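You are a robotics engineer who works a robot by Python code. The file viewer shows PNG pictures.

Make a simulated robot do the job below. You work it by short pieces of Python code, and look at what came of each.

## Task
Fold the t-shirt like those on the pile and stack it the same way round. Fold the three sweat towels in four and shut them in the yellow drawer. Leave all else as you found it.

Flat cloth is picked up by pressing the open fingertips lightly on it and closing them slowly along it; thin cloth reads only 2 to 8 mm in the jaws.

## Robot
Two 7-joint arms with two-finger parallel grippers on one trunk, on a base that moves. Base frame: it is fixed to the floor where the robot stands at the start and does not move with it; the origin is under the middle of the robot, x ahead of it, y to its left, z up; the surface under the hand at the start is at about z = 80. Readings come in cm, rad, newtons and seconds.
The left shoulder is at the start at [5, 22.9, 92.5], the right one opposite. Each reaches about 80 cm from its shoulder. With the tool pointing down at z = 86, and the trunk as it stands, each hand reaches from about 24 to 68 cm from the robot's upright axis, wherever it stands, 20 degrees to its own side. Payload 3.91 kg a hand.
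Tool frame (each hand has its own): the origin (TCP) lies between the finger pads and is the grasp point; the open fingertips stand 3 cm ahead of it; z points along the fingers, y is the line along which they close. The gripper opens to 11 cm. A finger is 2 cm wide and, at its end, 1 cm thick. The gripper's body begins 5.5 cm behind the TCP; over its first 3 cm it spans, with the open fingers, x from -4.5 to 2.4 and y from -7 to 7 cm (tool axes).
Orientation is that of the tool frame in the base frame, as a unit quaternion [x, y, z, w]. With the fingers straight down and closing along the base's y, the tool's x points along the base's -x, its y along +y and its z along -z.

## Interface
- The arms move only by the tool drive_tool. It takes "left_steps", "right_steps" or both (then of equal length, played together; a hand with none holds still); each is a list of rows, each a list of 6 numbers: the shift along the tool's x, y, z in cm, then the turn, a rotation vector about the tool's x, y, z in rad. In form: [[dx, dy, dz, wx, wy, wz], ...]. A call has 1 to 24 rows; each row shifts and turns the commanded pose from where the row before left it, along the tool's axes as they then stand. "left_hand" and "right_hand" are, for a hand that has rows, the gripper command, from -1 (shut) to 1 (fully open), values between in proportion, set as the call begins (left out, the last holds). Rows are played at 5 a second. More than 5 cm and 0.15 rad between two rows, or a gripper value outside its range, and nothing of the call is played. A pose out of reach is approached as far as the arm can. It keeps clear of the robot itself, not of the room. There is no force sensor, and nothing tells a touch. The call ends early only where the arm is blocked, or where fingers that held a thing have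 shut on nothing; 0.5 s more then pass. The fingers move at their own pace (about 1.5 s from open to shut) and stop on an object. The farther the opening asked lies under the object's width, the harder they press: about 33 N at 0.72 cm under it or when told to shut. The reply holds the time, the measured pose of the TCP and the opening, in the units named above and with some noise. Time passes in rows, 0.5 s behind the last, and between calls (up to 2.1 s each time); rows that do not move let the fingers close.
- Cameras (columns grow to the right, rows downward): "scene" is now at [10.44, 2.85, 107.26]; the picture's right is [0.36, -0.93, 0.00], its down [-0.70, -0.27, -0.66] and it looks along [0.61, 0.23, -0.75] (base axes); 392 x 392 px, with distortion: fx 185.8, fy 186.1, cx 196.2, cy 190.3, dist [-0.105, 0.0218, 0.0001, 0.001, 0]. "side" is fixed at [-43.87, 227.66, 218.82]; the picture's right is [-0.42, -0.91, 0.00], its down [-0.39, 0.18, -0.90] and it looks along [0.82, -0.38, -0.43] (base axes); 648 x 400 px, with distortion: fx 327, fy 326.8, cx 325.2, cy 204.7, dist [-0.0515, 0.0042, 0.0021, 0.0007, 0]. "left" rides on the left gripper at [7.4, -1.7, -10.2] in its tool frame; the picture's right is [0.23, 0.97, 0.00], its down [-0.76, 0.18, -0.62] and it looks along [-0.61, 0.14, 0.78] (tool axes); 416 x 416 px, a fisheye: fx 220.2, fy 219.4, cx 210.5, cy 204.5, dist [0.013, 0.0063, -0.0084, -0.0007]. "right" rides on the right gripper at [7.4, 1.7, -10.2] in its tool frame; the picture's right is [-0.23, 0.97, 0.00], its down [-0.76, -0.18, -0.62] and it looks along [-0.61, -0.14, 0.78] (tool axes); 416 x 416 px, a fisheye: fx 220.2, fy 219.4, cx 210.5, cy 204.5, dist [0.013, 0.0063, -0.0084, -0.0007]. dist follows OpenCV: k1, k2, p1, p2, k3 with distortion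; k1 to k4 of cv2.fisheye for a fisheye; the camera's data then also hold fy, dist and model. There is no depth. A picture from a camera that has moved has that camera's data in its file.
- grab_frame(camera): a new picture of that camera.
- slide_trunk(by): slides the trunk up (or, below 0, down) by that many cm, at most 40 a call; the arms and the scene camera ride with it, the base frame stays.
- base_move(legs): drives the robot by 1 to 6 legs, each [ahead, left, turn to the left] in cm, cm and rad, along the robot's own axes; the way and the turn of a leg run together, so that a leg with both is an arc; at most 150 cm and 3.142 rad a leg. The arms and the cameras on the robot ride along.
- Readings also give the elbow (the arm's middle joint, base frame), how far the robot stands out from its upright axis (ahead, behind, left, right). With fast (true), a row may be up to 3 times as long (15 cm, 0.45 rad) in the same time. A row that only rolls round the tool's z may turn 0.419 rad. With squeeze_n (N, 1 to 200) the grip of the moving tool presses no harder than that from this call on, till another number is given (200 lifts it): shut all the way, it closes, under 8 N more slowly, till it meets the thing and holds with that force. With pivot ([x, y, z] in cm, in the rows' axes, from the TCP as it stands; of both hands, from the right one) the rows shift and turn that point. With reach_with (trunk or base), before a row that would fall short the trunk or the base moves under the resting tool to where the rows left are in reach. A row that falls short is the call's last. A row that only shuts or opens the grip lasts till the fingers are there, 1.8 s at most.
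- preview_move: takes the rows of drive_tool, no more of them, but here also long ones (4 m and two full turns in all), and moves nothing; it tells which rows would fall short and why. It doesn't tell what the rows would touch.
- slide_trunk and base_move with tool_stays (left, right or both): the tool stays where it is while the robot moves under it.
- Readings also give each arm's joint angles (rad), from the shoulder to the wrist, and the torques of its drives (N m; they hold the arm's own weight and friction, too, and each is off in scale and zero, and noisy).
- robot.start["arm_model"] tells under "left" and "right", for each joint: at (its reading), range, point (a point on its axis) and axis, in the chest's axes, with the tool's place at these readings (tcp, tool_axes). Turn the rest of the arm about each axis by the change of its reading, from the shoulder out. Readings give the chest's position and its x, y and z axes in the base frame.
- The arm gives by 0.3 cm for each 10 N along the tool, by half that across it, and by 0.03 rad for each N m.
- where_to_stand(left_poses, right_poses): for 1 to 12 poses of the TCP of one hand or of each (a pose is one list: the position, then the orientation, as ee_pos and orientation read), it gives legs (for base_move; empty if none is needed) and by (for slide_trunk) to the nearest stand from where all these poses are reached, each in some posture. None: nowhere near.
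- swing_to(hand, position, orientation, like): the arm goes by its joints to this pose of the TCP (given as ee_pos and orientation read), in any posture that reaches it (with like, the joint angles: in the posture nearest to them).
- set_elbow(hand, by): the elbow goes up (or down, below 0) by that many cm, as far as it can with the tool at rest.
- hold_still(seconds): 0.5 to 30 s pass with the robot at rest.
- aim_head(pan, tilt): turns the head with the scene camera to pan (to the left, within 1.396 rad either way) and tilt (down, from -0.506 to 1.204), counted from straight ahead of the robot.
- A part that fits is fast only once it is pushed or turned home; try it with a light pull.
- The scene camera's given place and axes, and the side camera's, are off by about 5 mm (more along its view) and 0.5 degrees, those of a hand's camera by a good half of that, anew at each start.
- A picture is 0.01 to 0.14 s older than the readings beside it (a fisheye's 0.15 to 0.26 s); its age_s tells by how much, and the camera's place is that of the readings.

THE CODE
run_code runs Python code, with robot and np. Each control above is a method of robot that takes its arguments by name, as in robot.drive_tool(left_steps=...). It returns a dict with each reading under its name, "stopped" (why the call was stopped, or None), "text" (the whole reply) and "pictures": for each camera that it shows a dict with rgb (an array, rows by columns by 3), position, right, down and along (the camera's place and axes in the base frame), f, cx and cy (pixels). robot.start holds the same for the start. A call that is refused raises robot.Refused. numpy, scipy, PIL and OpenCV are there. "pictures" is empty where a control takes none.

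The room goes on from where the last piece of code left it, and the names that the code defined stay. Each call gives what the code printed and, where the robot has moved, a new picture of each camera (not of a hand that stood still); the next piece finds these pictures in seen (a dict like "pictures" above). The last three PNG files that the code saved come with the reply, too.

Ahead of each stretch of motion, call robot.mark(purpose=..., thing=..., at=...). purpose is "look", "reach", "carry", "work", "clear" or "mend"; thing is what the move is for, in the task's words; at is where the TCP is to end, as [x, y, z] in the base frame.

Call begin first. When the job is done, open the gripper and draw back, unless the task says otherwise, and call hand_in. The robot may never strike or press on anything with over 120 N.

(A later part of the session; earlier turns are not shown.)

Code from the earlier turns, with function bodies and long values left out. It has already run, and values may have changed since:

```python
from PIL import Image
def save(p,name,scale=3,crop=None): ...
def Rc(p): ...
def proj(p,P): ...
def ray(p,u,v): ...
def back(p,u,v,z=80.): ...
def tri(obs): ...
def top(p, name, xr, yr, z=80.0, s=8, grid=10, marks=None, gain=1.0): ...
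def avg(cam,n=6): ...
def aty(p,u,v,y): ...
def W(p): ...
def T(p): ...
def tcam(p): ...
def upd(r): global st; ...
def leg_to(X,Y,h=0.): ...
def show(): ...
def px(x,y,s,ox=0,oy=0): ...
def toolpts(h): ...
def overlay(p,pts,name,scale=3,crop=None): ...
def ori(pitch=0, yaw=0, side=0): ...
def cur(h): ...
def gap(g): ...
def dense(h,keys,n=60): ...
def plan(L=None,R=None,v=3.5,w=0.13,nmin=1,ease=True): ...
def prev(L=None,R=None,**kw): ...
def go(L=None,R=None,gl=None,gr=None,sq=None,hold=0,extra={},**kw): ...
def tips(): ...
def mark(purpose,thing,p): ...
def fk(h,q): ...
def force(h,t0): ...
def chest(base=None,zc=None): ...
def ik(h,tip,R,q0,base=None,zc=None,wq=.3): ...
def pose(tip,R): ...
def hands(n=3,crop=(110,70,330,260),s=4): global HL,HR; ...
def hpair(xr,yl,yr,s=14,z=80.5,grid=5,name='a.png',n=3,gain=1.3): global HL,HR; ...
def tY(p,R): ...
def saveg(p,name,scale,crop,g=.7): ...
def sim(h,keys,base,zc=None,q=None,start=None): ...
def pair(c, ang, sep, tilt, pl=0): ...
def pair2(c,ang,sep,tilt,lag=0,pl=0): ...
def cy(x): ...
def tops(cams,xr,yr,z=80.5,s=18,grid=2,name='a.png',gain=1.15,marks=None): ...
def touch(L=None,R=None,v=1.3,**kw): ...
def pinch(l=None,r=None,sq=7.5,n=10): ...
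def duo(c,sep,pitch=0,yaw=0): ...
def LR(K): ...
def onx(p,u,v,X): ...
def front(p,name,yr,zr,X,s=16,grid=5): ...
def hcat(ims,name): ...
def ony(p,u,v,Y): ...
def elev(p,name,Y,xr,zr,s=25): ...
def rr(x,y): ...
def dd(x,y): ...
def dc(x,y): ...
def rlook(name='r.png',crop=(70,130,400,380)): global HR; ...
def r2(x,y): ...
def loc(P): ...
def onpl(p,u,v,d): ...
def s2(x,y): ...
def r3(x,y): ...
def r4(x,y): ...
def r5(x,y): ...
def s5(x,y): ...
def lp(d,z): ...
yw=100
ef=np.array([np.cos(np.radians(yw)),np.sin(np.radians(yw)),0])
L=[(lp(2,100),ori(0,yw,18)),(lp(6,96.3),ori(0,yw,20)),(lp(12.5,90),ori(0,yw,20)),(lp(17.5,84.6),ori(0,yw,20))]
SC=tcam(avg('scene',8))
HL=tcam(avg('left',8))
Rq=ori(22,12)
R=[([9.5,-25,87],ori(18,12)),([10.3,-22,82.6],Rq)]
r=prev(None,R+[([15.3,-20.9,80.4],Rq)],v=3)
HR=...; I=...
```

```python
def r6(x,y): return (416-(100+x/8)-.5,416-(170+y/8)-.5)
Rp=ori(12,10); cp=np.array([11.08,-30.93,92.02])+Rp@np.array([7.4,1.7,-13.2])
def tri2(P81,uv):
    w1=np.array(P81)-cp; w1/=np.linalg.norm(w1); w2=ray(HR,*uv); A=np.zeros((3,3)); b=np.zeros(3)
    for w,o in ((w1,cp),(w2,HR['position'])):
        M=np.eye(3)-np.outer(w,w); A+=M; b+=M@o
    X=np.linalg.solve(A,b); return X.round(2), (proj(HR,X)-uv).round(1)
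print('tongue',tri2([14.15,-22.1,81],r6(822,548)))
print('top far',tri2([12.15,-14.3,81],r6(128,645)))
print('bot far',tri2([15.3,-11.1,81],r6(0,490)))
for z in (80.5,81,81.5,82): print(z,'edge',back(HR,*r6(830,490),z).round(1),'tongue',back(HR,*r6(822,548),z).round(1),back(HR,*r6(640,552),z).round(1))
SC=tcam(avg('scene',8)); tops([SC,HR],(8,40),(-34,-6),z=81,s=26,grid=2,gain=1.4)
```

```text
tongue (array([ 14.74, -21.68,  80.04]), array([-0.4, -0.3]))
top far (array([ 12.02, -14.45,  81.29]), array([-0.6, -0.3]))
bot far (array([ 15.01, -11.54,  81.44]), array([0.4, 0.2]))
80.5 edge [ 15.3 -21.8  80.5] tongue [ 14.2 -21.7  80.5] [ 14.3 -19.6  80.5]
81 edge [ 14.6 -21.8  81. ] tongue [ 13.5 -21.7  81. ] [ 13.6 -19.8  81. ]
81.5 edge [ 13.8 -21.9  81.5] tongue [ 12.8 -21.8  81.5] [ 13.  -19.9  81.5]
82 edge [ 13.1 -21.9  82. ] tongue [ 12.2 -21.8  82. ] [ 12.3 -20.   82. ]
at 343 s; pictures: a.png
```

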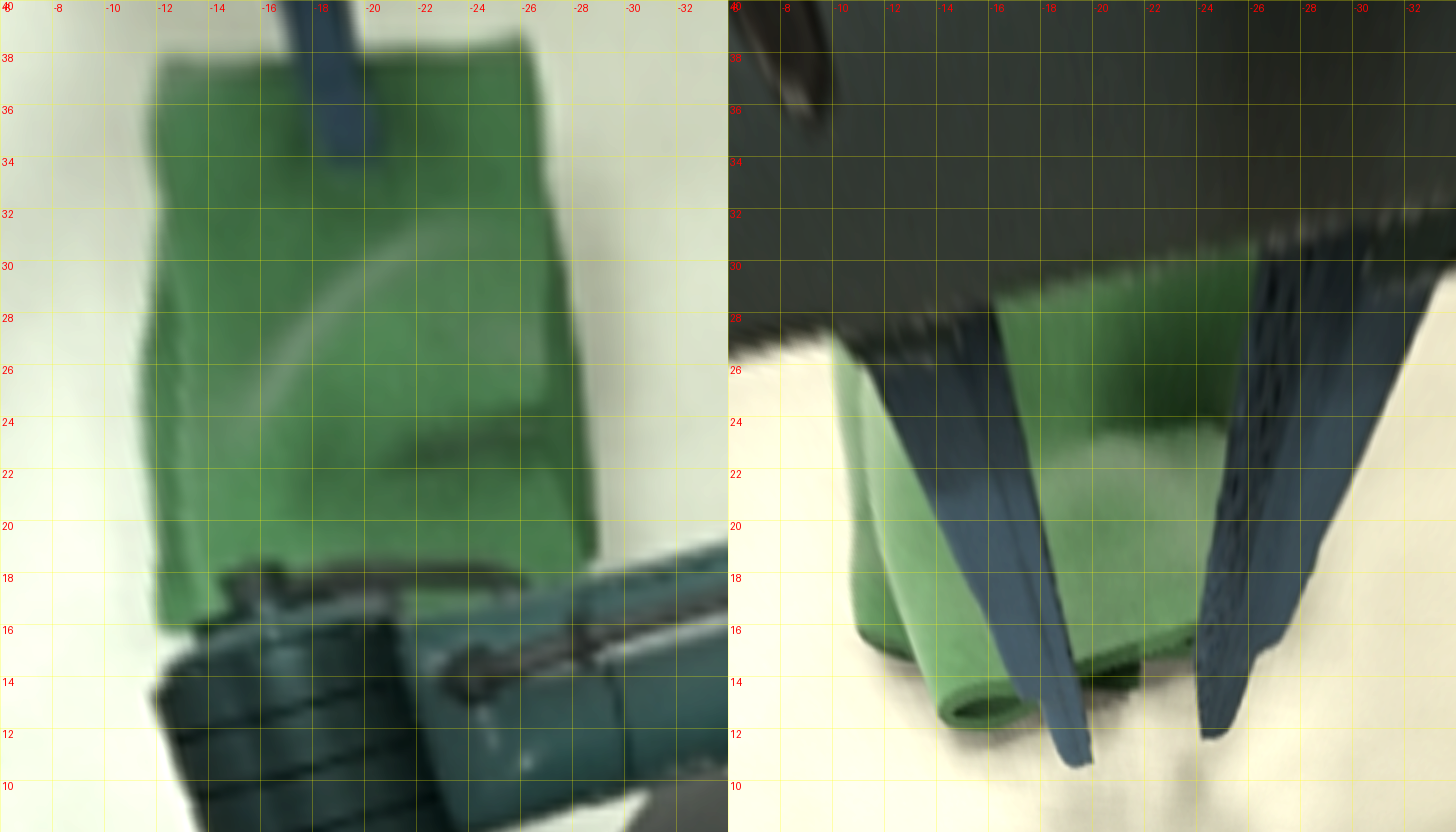

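```python
Rq=ori(16,8)
mark('mend','green sweat towel',[15.1,-21.2,83.6])
go(None,[([12.3,-21.5,80.85],Rq),([15.9,-21.1,80.75],Rq)],v=1.5); tips()
HR=tcam(avg('right',10)); I=Image.fromarray((255*(HR['rgb']/255.)**.5).astype(np.uint8)).rotate(180).crop((100,170,300,290)); I.resize((I.width*8,I.height*8),Image.LANCZOS).save('r.png')
```

```text
left tip [ 31.77 -19.97  84.59] z [-0.34 -0.06 -0.94] y [-0.93 -0.16  0.34] gap 0.83 tq [16.47, 0.09, 3.27, -0.42, 0.36, -0.32, 0.04]
right tip [ 15.98 -21.16  80.73] z [ 0.27  0.04 -0.96] y [-0.15  0.99 -0.  ] gap 3.52 tq [10.74, -4.21, 4.75, 3.29, -0.31, 0.0, 0.01]
at 345 s; pictures: scene, right, side, r.png
```

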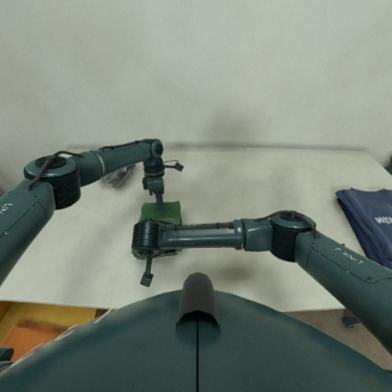

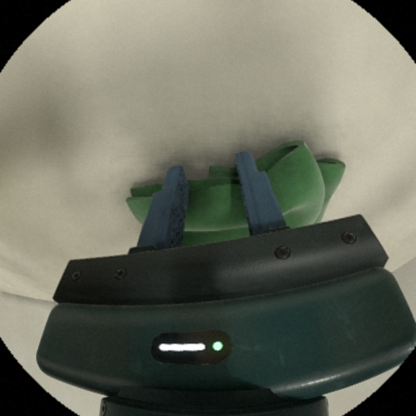

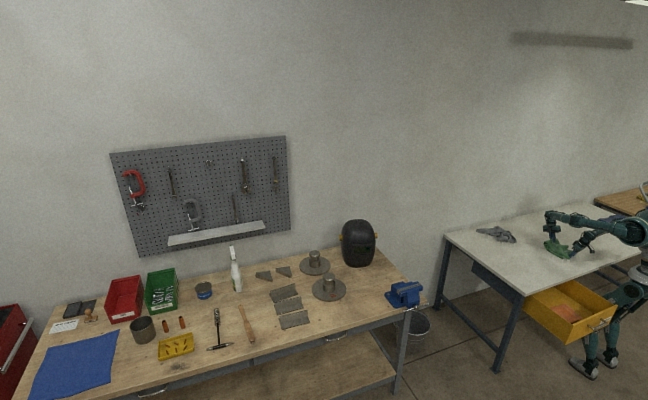

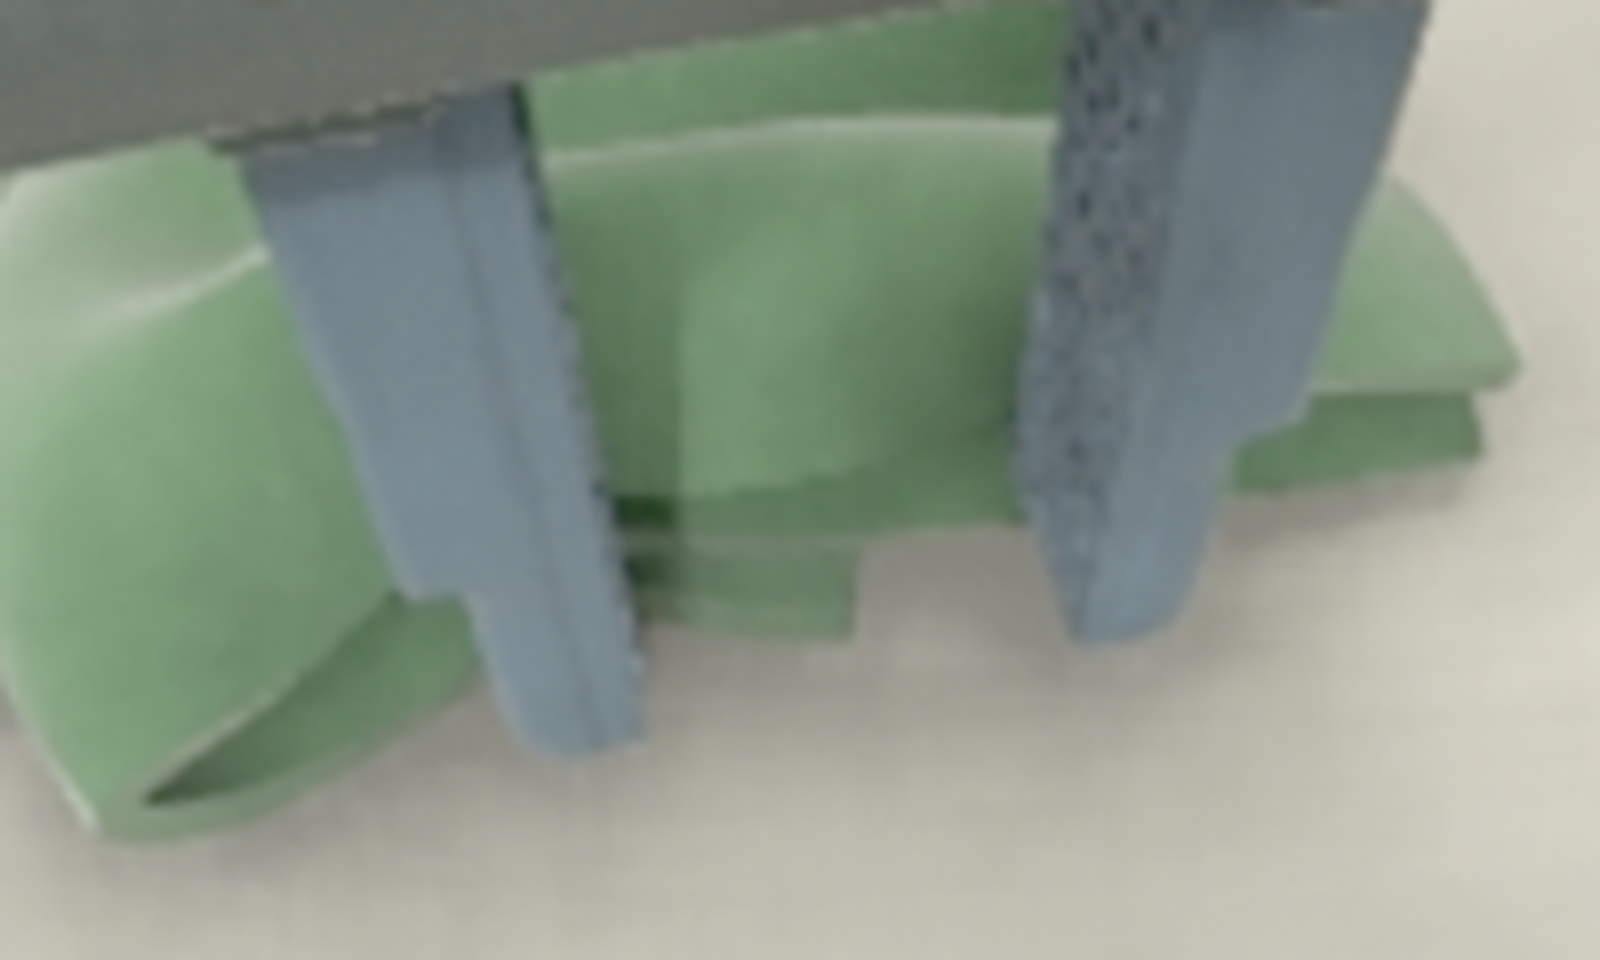

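```python
for nm,a,z in [('tongue',(850,638),80.1),('tongueL',(650,618),80.1),('edge2',(855,540),80.6),('edge1',(800,480),81.3),('LF',(645,745),80.45),('RF',(1080,640),80.45)]:
    print(nm,back(HR,*r6(*a),z).round(2))
HL=tcam(avg('left',8)); saveg(HL,'l.png',6,(150,55,355,240),.55)
```

```text
tongue [ 16.34 -21.28  80.1 ]
tongueL [ 16.83 -19.47  80.1 ]
edge2 [ 17.1  -21.42  80.6 ]
edge1 [ 17.19 -20.97  81.3 ]
LF [ 14.97 -19.49  80.45]
RF [ 15.69 -23.25  80.45]
at 345 s; pictures: l.png
```

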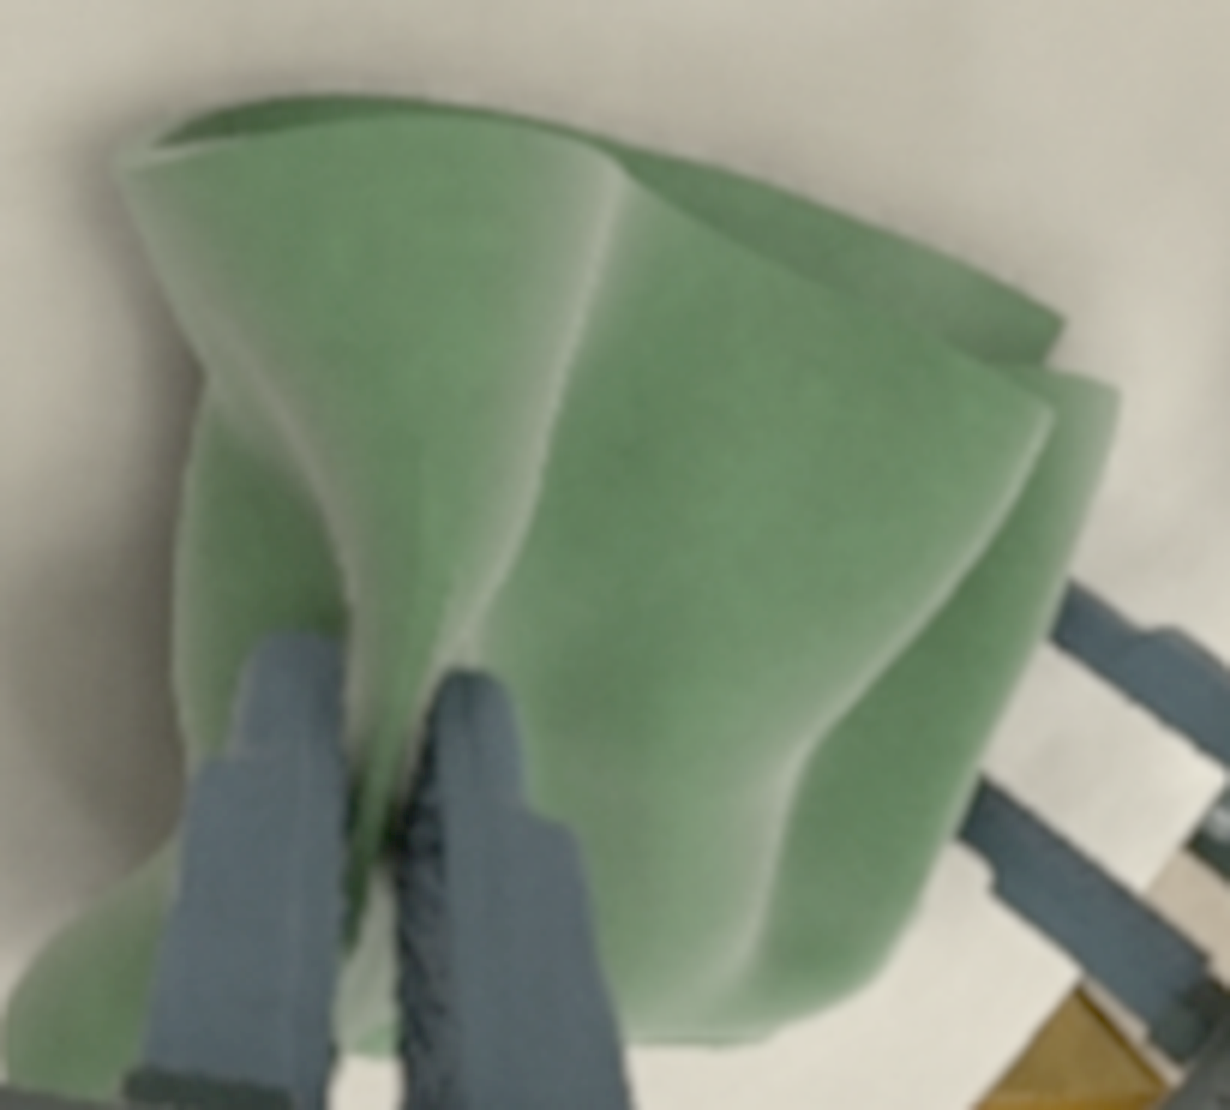

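```python
L=[([31.5,-20.1,85],ori(0,100,20)),([27,-21,92],ori(0,98,14)),([23,-25,103],ori(0,75,0)),([26,-42,104.3],ori(0,5,-18))]
R=[([11.5,-24,85],ori(16,8)),([11.5,-38,90],ori(12,5)),([15,-54,94],ori(8,0)),([21,-64,95],ori(0,0))]
r=prev(L,R,v=3.5)
sim('left',[(np.array(a,float),b) for a,b in L],(-21.6,-33.3,0))
if 'every row' in r['text']:
    mark('mend','green sweat towel',[26,-41,107])
    go(L,R,v=3.5,hold=1); tips()
    SC=tcam(avg('scene',6)); saveg(SC,'s.png',7,(160,130,300,260),.6)
```

```text
22 rows; every row is in reach
  left [ 32. -20.  85.] [ 1.37  0.2  -1.82  0.72  1.88 -1.51  2.23] 0.0 0.0 elb [ 13.  -6. 115.]
  left [ 27. -21.  92.] [ 1.54  0.44 -1.81  1.32  1.82 -1.45  2.55] 0.0 0.0 elb [ 12.   1. 121.]
  left [ 23. -25. 103.] [ 1.77  0.49 -1.72  1.74  1.73 -1.49  2.54] 0.0 0.0 elb [ 11.   3. 127.]
  left [ 26. -42. 104.] [ 1.64  0.16 -1.56  1.42  1.71 -1.3   1.33] 0.0 0.0 elb [ 14.  -7. 124.]
left tip [ 25.95 -41.99 104.42] z [ 0.03 -0.31 -0.95] y [-0.09  0.95 -0.31] gap 0.78 tq [15.2, 0.99, 6.05, 0.02, 0.05, 0.44, -0.07]
right tip [ 20.84 -63.93  94.92] z [-0.  0. -1.] y [0. 1. 0.] gap 3.52 tq [9.63, 3.81, 5.43, 0.81, -0.16, -0.05, 0.12]
at 351 s; pictures: scene, right, left, side, s.png
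```

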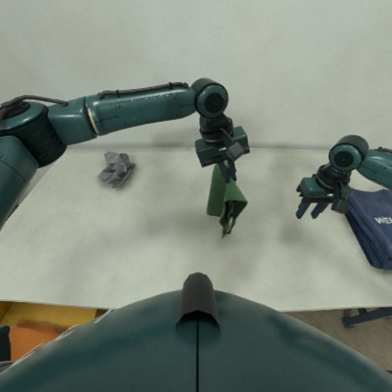

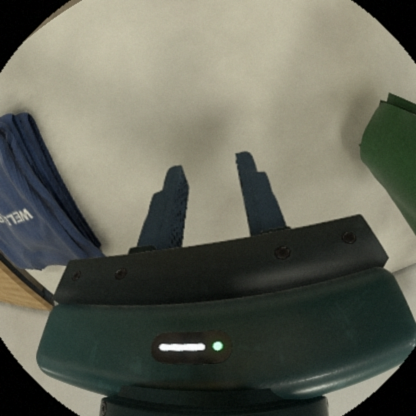

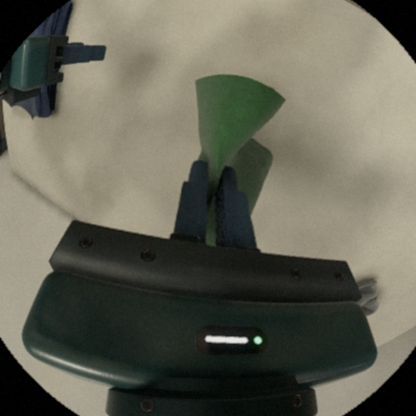

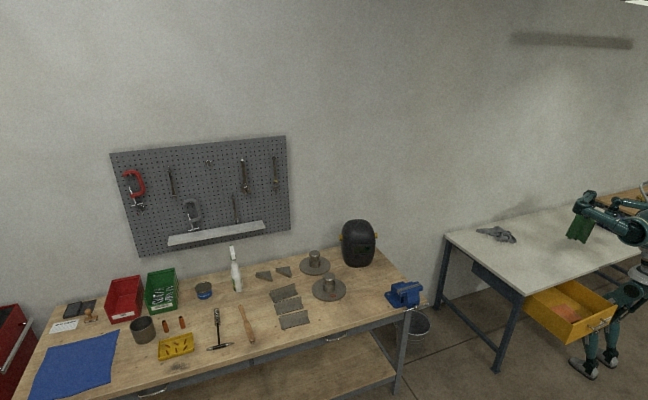

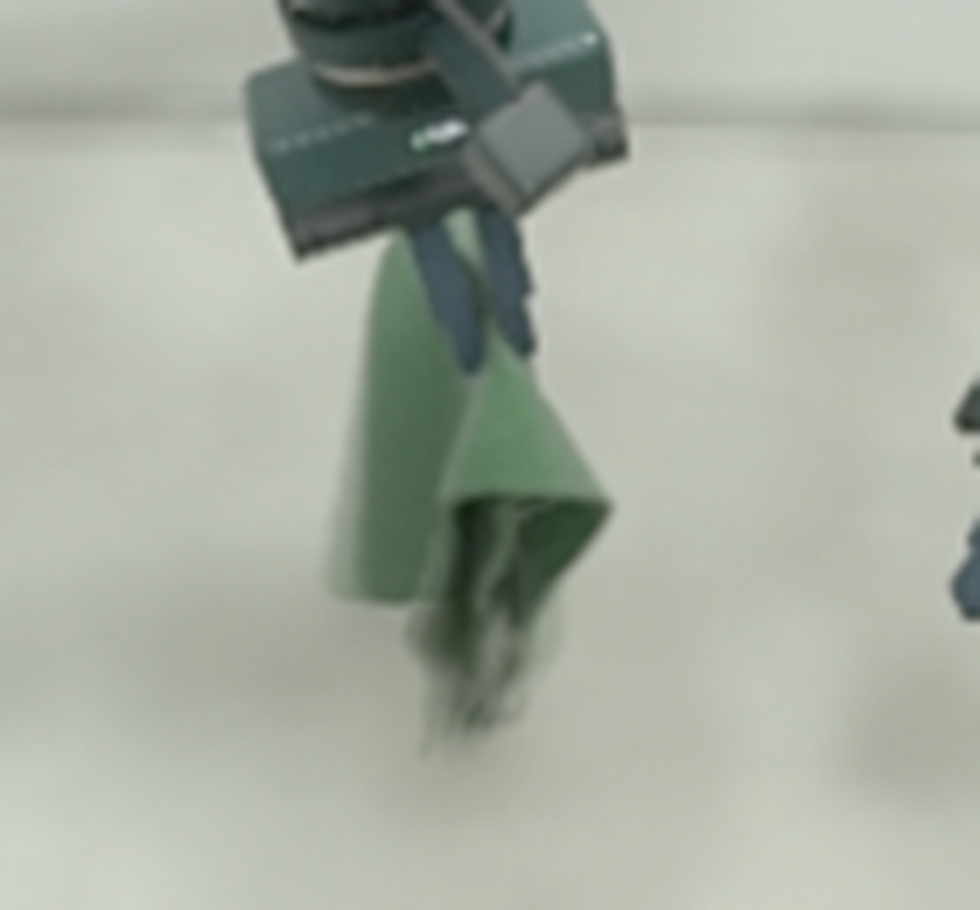

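```python
SC=tcam(avg('scene',8)); SC=tcam(avg('scene',8)); saveg(SC,'s.png',10,(185,150,275,250),.6)
HR=tcam(avg('right',8)); a=elev(HR,None,-43,(12,42),(76,104),s=30); a.save('a.png')
```

```text
at 354 s; pictures: s.png, a.png
```

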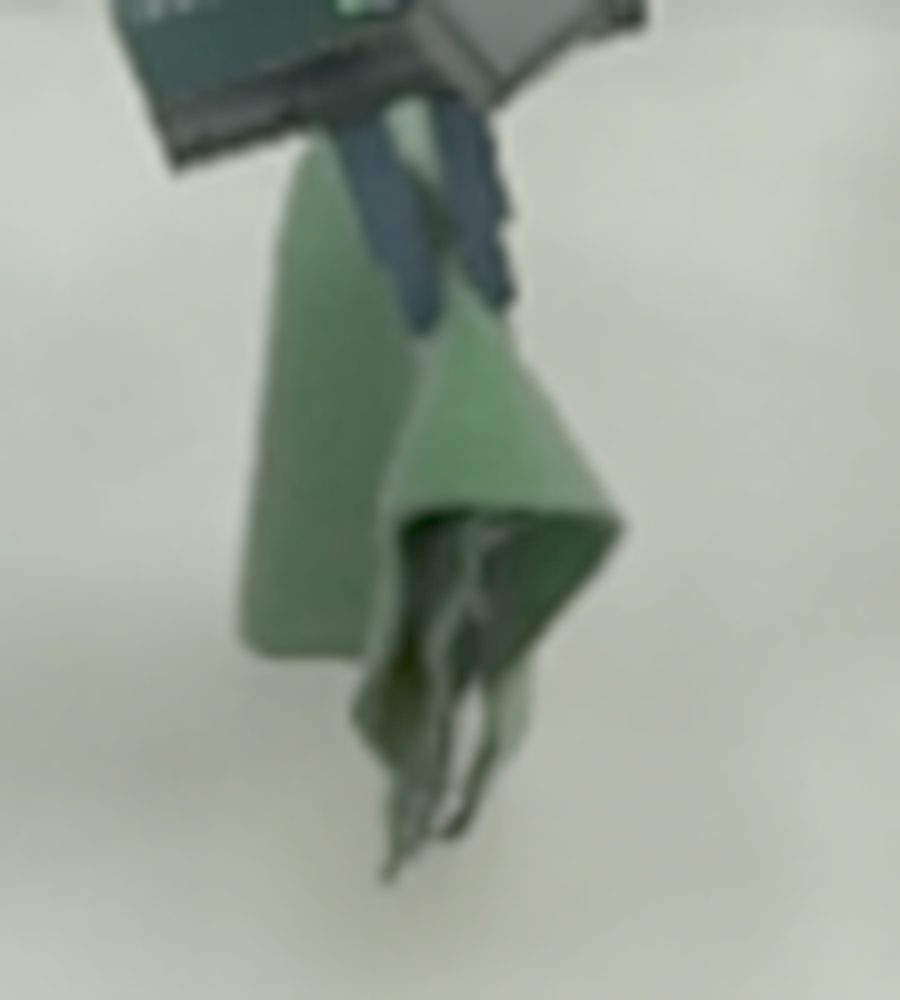

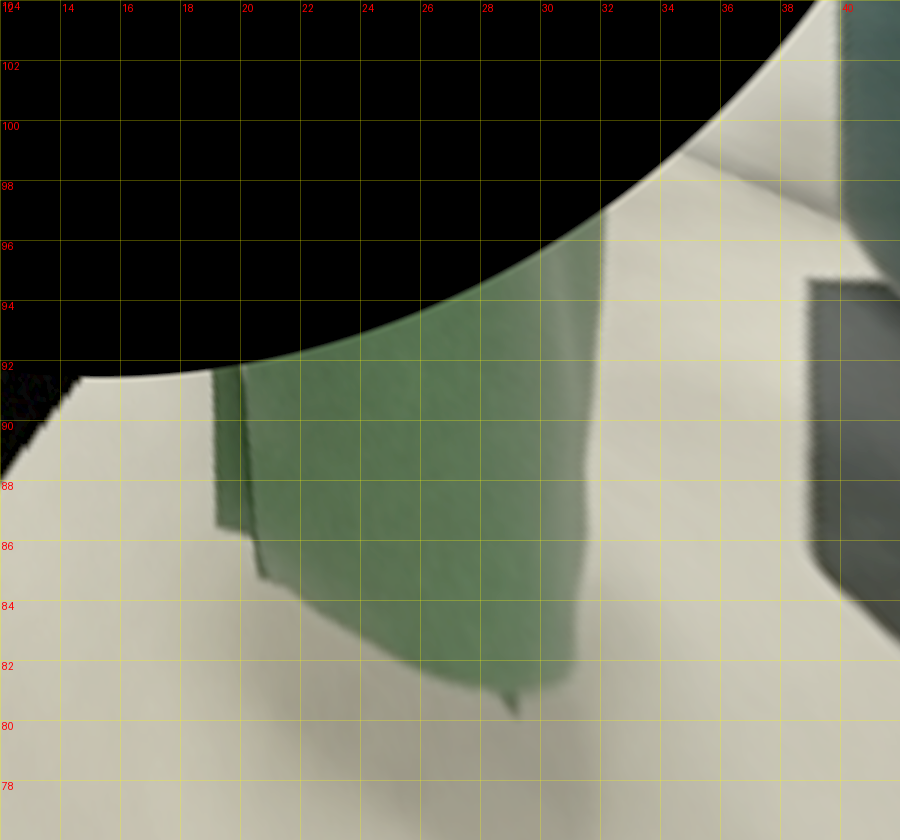

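```python
L=[([25,-40,100.7],ori(0,6,-22)),([23.8,-36,96.5],ori(0,7,-26)),([23,-29.5,90],ori(0,8,-30)),([22.6,-24.3,84.2],ori(0,8,-33)),([22.5,-23.3,83.2],ori(0,8,-33))]
R=[([21,-63,95],ori(0,0)),([21.5,-61,95],ori(0,0)),([23,-57,94],ori(0,0)),([25,-52,93],ori(0,0)),([25.5,-51,92.5],ori(0,0))]
r=prev(L,R,v=2.6)
if 'every row' in r['text']:
    mark('mend','green sweat towel',[22.3,-21.7,85.7])
    go(L,R,v=2.6); tips()
    SC=tcam(avg('scene',8)); HR=tcam(avg('right',6))
    tops([SC,HR],(8,42),(-54,-16),z=81,s=21,grid=2,gain=1.4)
```

```text
13 rows; every row is in reach
left tip [ 22.52 -23.28  83.13] z [ 0.08 -0.54 -0.84] y [-0.12  0.83 -0.55] gap 0.78 tq [11.41, 1.33, 5.51, 1.77, 0.28, 0.49, 0.05]
right tip [ 25.51 -51.02  92.49] z [-0. -0. -1.] y [ 0.  1. -0.] gap 3.52 tq [12.06, 1.3, 5.24, 1.26, -0.09, 0.11, 0.05]
at 357 s; pictures: scene, right, left, side, a.png
```

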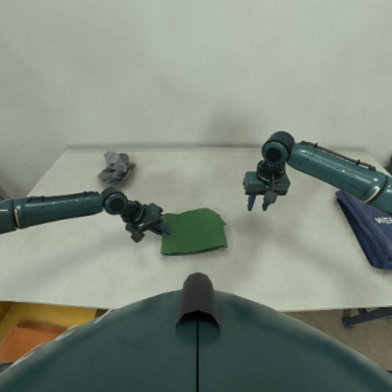

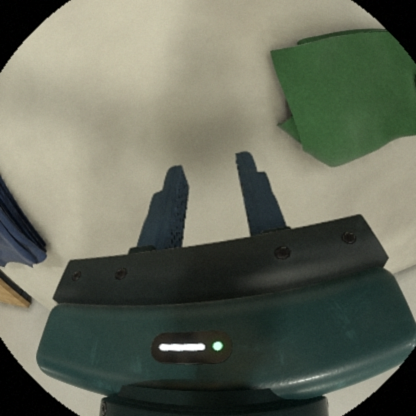

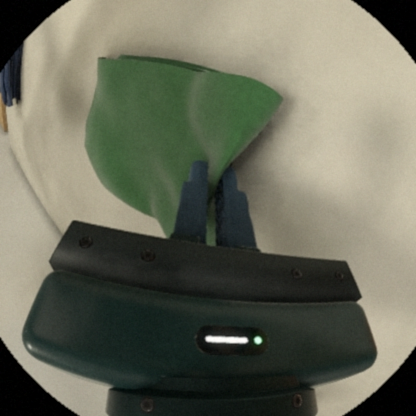

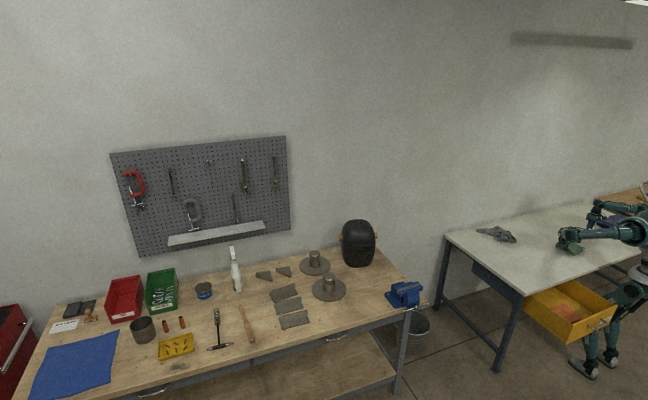

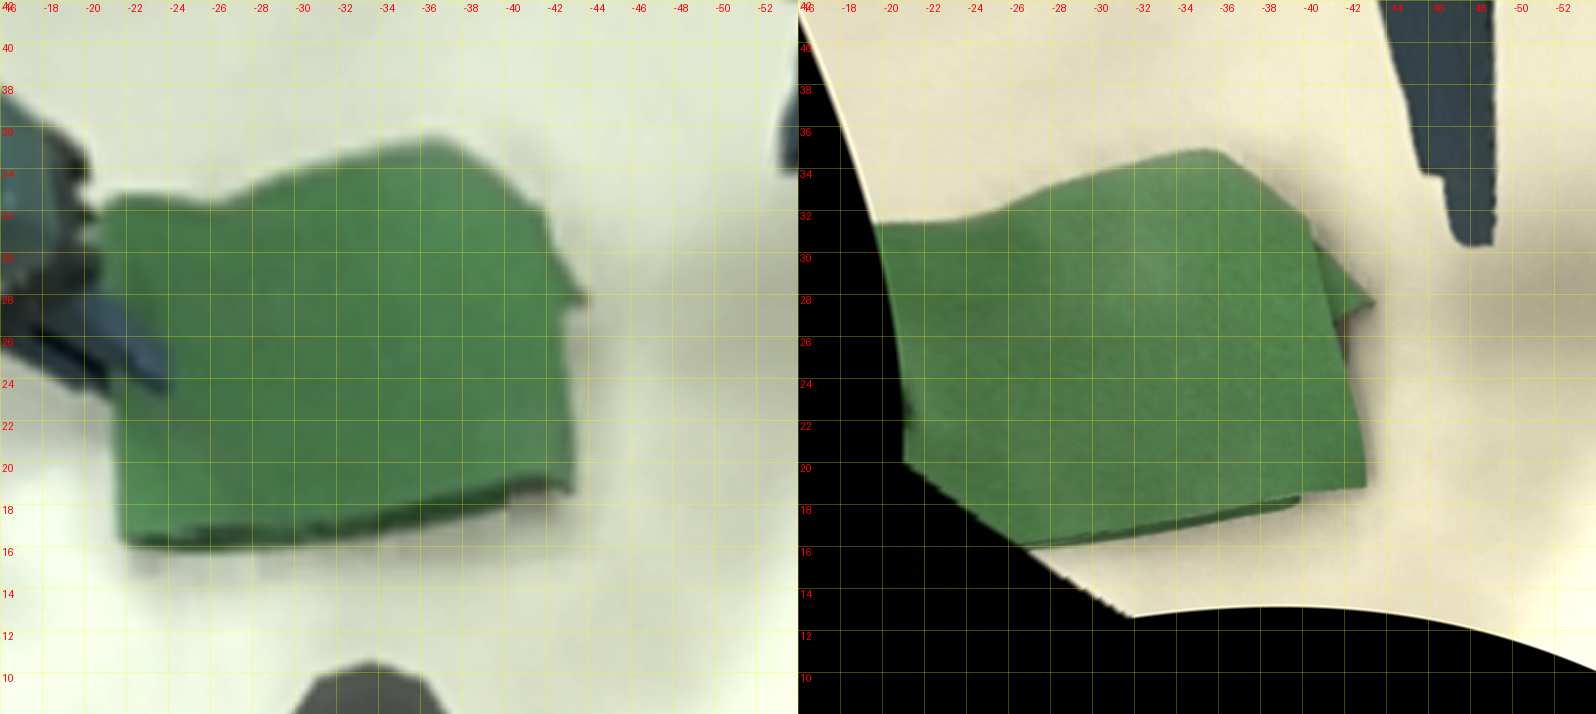

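```python
HR=tcam(avg('right',12)); I=Image.fromarray((255*(HR['rgb']/255.)**.55).astype(np.uint8)).rotate(180).crop((0,235,165,400)); I.resize((I.width*7,I.height*7),Image.LANCZOS).save('r.png')
SC=tcam(avg('scene',12)); saveg(SC,'s.png',14,(155,198,240,265),.6)
```

```text
at 357 s; pictures: r.png, s.png
```

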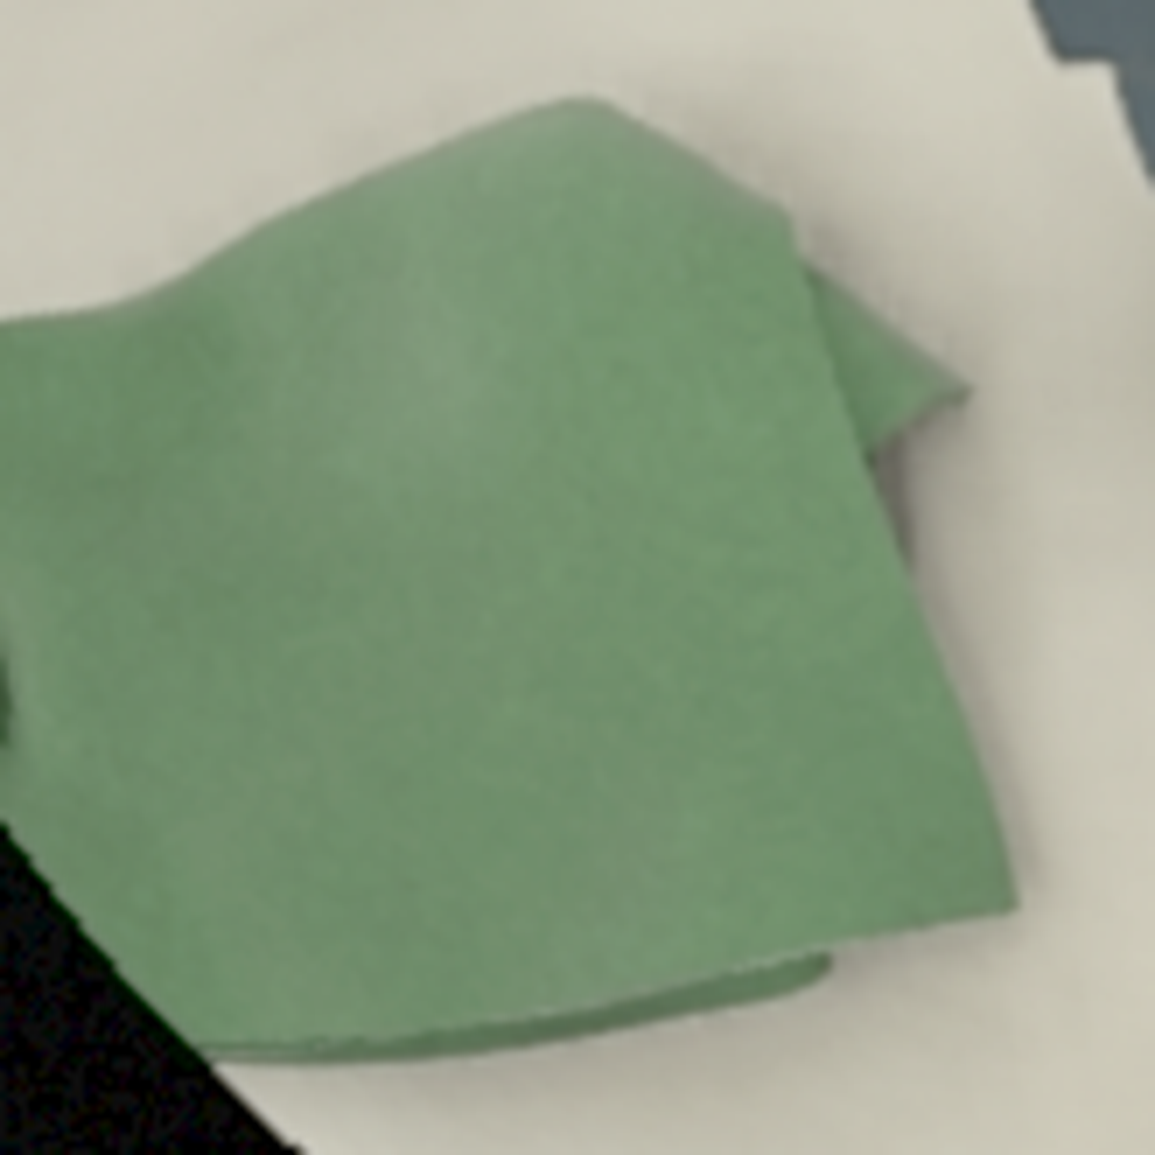

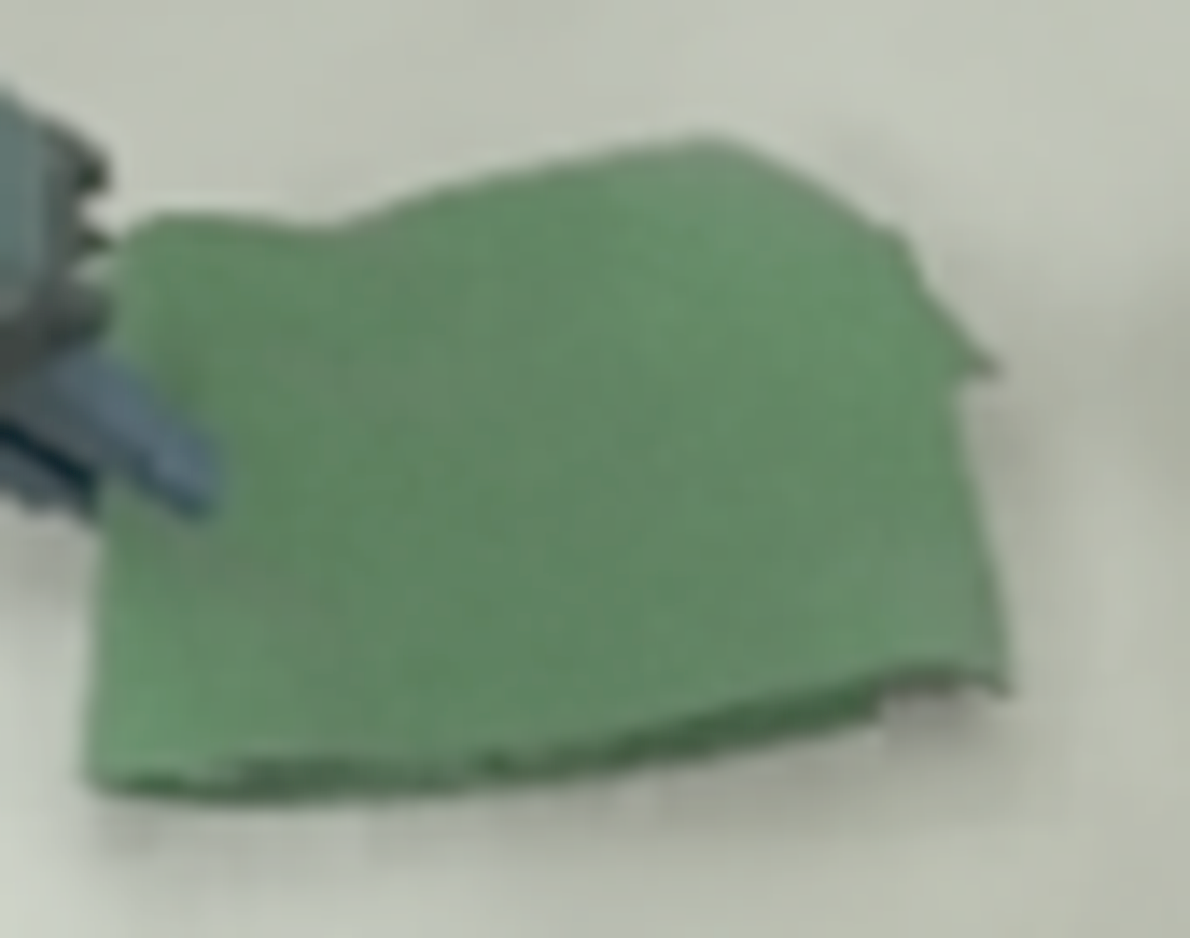

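```python
Rq=ori(10,85)
R=[([27,-48,88],ori(5,45)),([28.2,-44.2,83.3],Rq)]
r=prev(None,R+[([28.3,-42.3,80.1],Rq)],v=3,w=0.145)
if 'every row' in r['text']:
    mark('mend','green sweat towel',[28.2,-44.7,86.3])
    go(None,R,v=3,w=0.145,gr=4); tips()
    HR=tcam(avg('right',8)); I=Image.fromarray((255*(HR['rgb']/255.)**.5).astype(np.uint8)).rotate(180).crop((100,170,300,290)); I.resize((I.width*7,I.height*7),Image.LANCZOS).save('r.png')
    tops([HR],(20,36),(-50,-36),z=80.8,s=45,grid=1,gain=1.4)
```

```text
13 rows; every row is in reach
left tip [ 22.5  -23.31  83.15] z [ 0.08 -0.54 -0.84] y [-0.12  0.83 -0.54] gap 0.78 tq [11.44, 1.66, 5.6, 1.88, 0.35, 0.5, 0.02]
right tip [ 28.22 -44.27  83.26] z [ 0.02  0.17 -0.99] y [-1.    0.09 -0.  ] gap 4.0 tq [12.98, 0.82, 5.52, 2.08, 0.05, 0.1, -0.11]
at 360 s; pictures: scene, right, side, r.png, a.png
```

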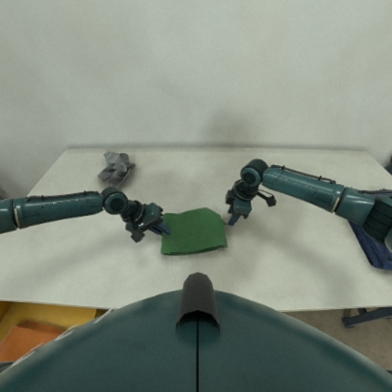

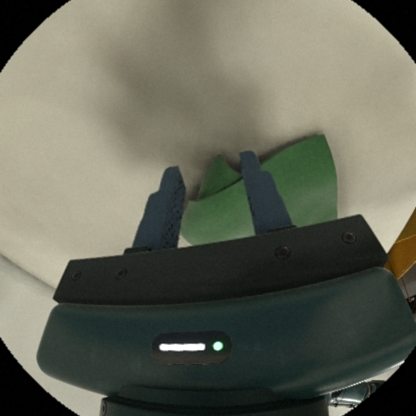

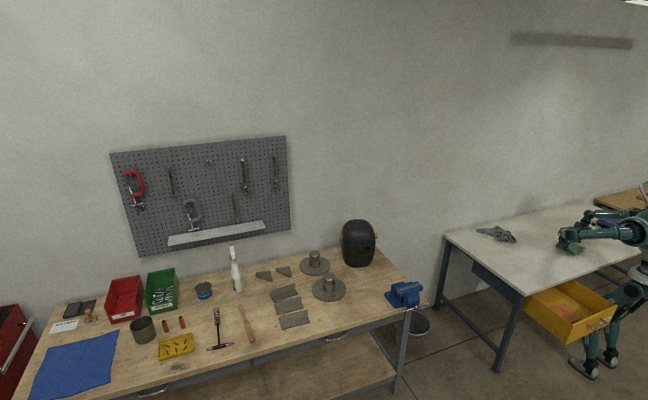

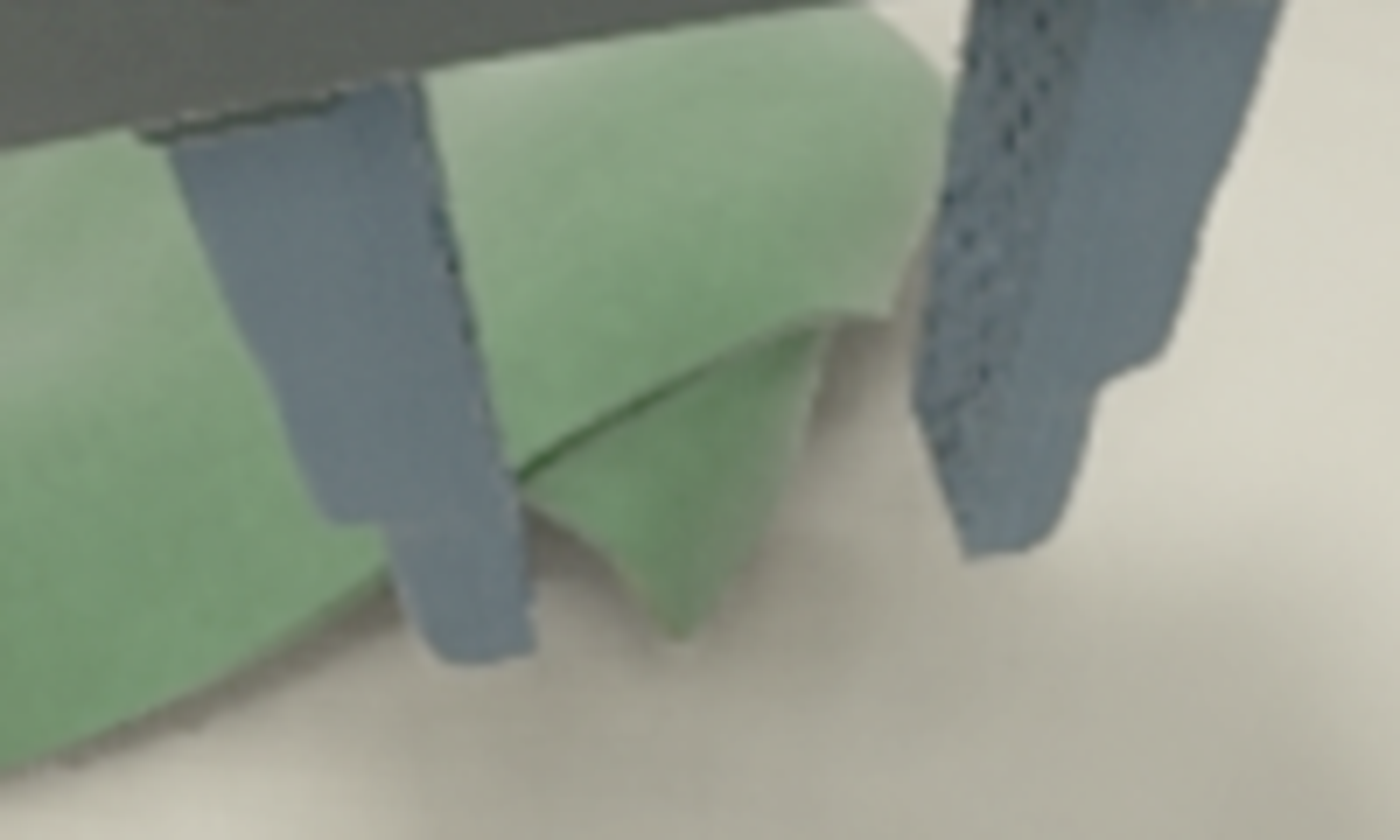

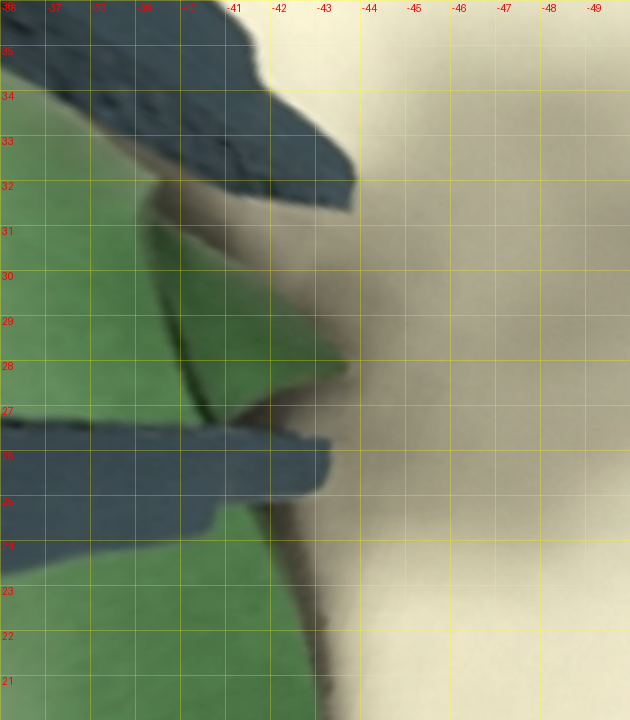

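```python
Rq=ori(8,98)
mark('mend','green sweat towel',[28.3,-42.7,83])
touch(None,[([28.4,-43.2,81.2],Rq),([28.3,-42.3,80.6],Rq),([28.3,-42.25,80.0],Rq)],v=1.4)
pinch(None,0)
HR=tcam(avg('right',6)); I=Image.fromarray((255*(HR['rgb']/255.)**.5).astype(np.uint8)).rotate(180).crop((100,170,300,290)); I.resize((I.width*7,I.height*7),Image.LANCZOS).save('r.png')
```

```text
right tip [ 28.27 -42.19  79.99] over -0.01 F [-1.1  0.4  0.6]
gaps 0.78 0.46
at 366 s; pictures: scene, right, side, r.png
```

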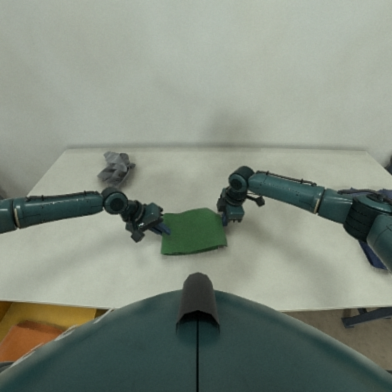

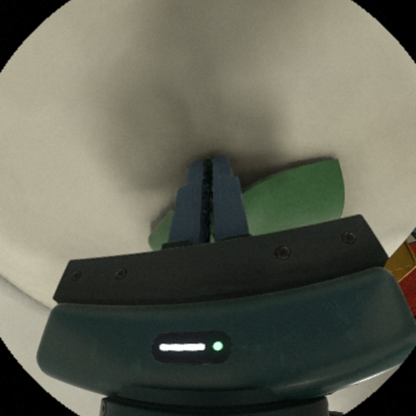

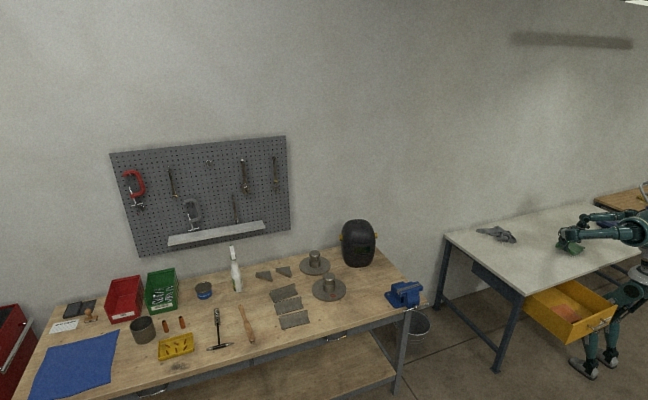

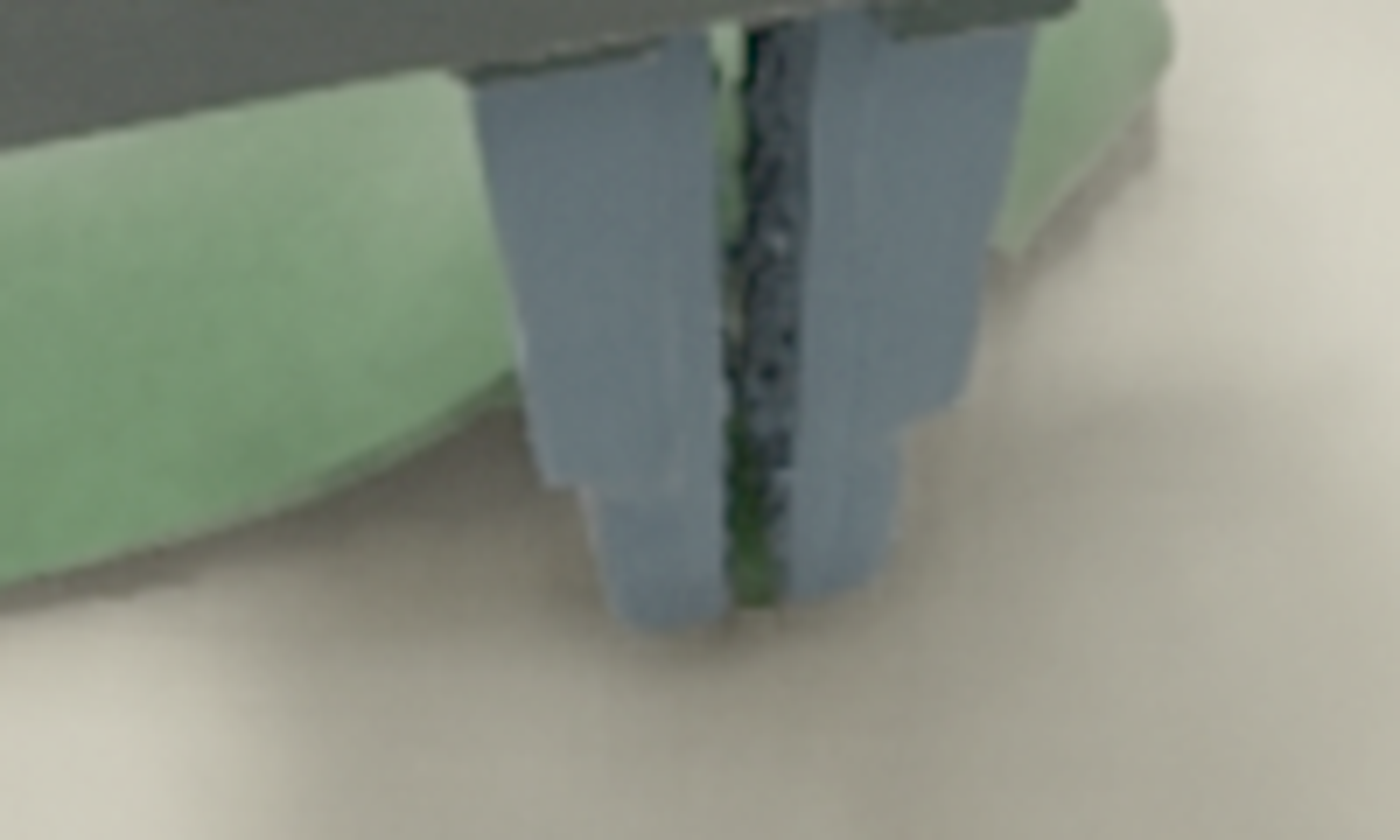

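```python
upd(robot.drive_tool(right_steps=[[0]*6]*2,right_hand=-1,squeeze_n=16))
mark('mend','green sweat towel',[18.5,-42.8,84.2])
go(None,[([27.5,-42.4,81.0],ori(12,96)),([23.3,-42.8,81.3],ori(16,88)),([18.6,-42.0,81.3],ori(18,80))],v=1.6); tips()
SC=tcam(avg('scene',10)); HR=tcam(avg('right',6)); saveg(SC,'s.png',12,(155,198,255,275),.6)
I=Image.fromarray((255*(HR['rgb']/255.)**.5).astype(np.uint8)).rotate(180).crop((60,150,330,300)); I.resize((I.width*5,I.height*5),Image.LANCZOS).save('r.png')
tops([SC],(6,40),(-52,-16),z=81,s=24,grid=2,gain=1.3)
```

```text
left tip [ 22.5  -23.32  83.15] z [ 0.08 -0.54 -0.84] y [-0.12  0.83 -0.55] gap 0.78 tq [11.84, 1.81, 5.53, 1.86, 0.31, 0.48, 0.04]
right tip [ 18.63 -42.02  81.35] z [ 0.05  0.3  -0.95] y [-0.98  0.17  0.  ] gap 0.41 tq [9.82, 1.18, 5.43, 2.89, -0.06, 0.15, 0.05]
at 369 s; pictures: scene, right, side, s.png, r.png, a.png
```

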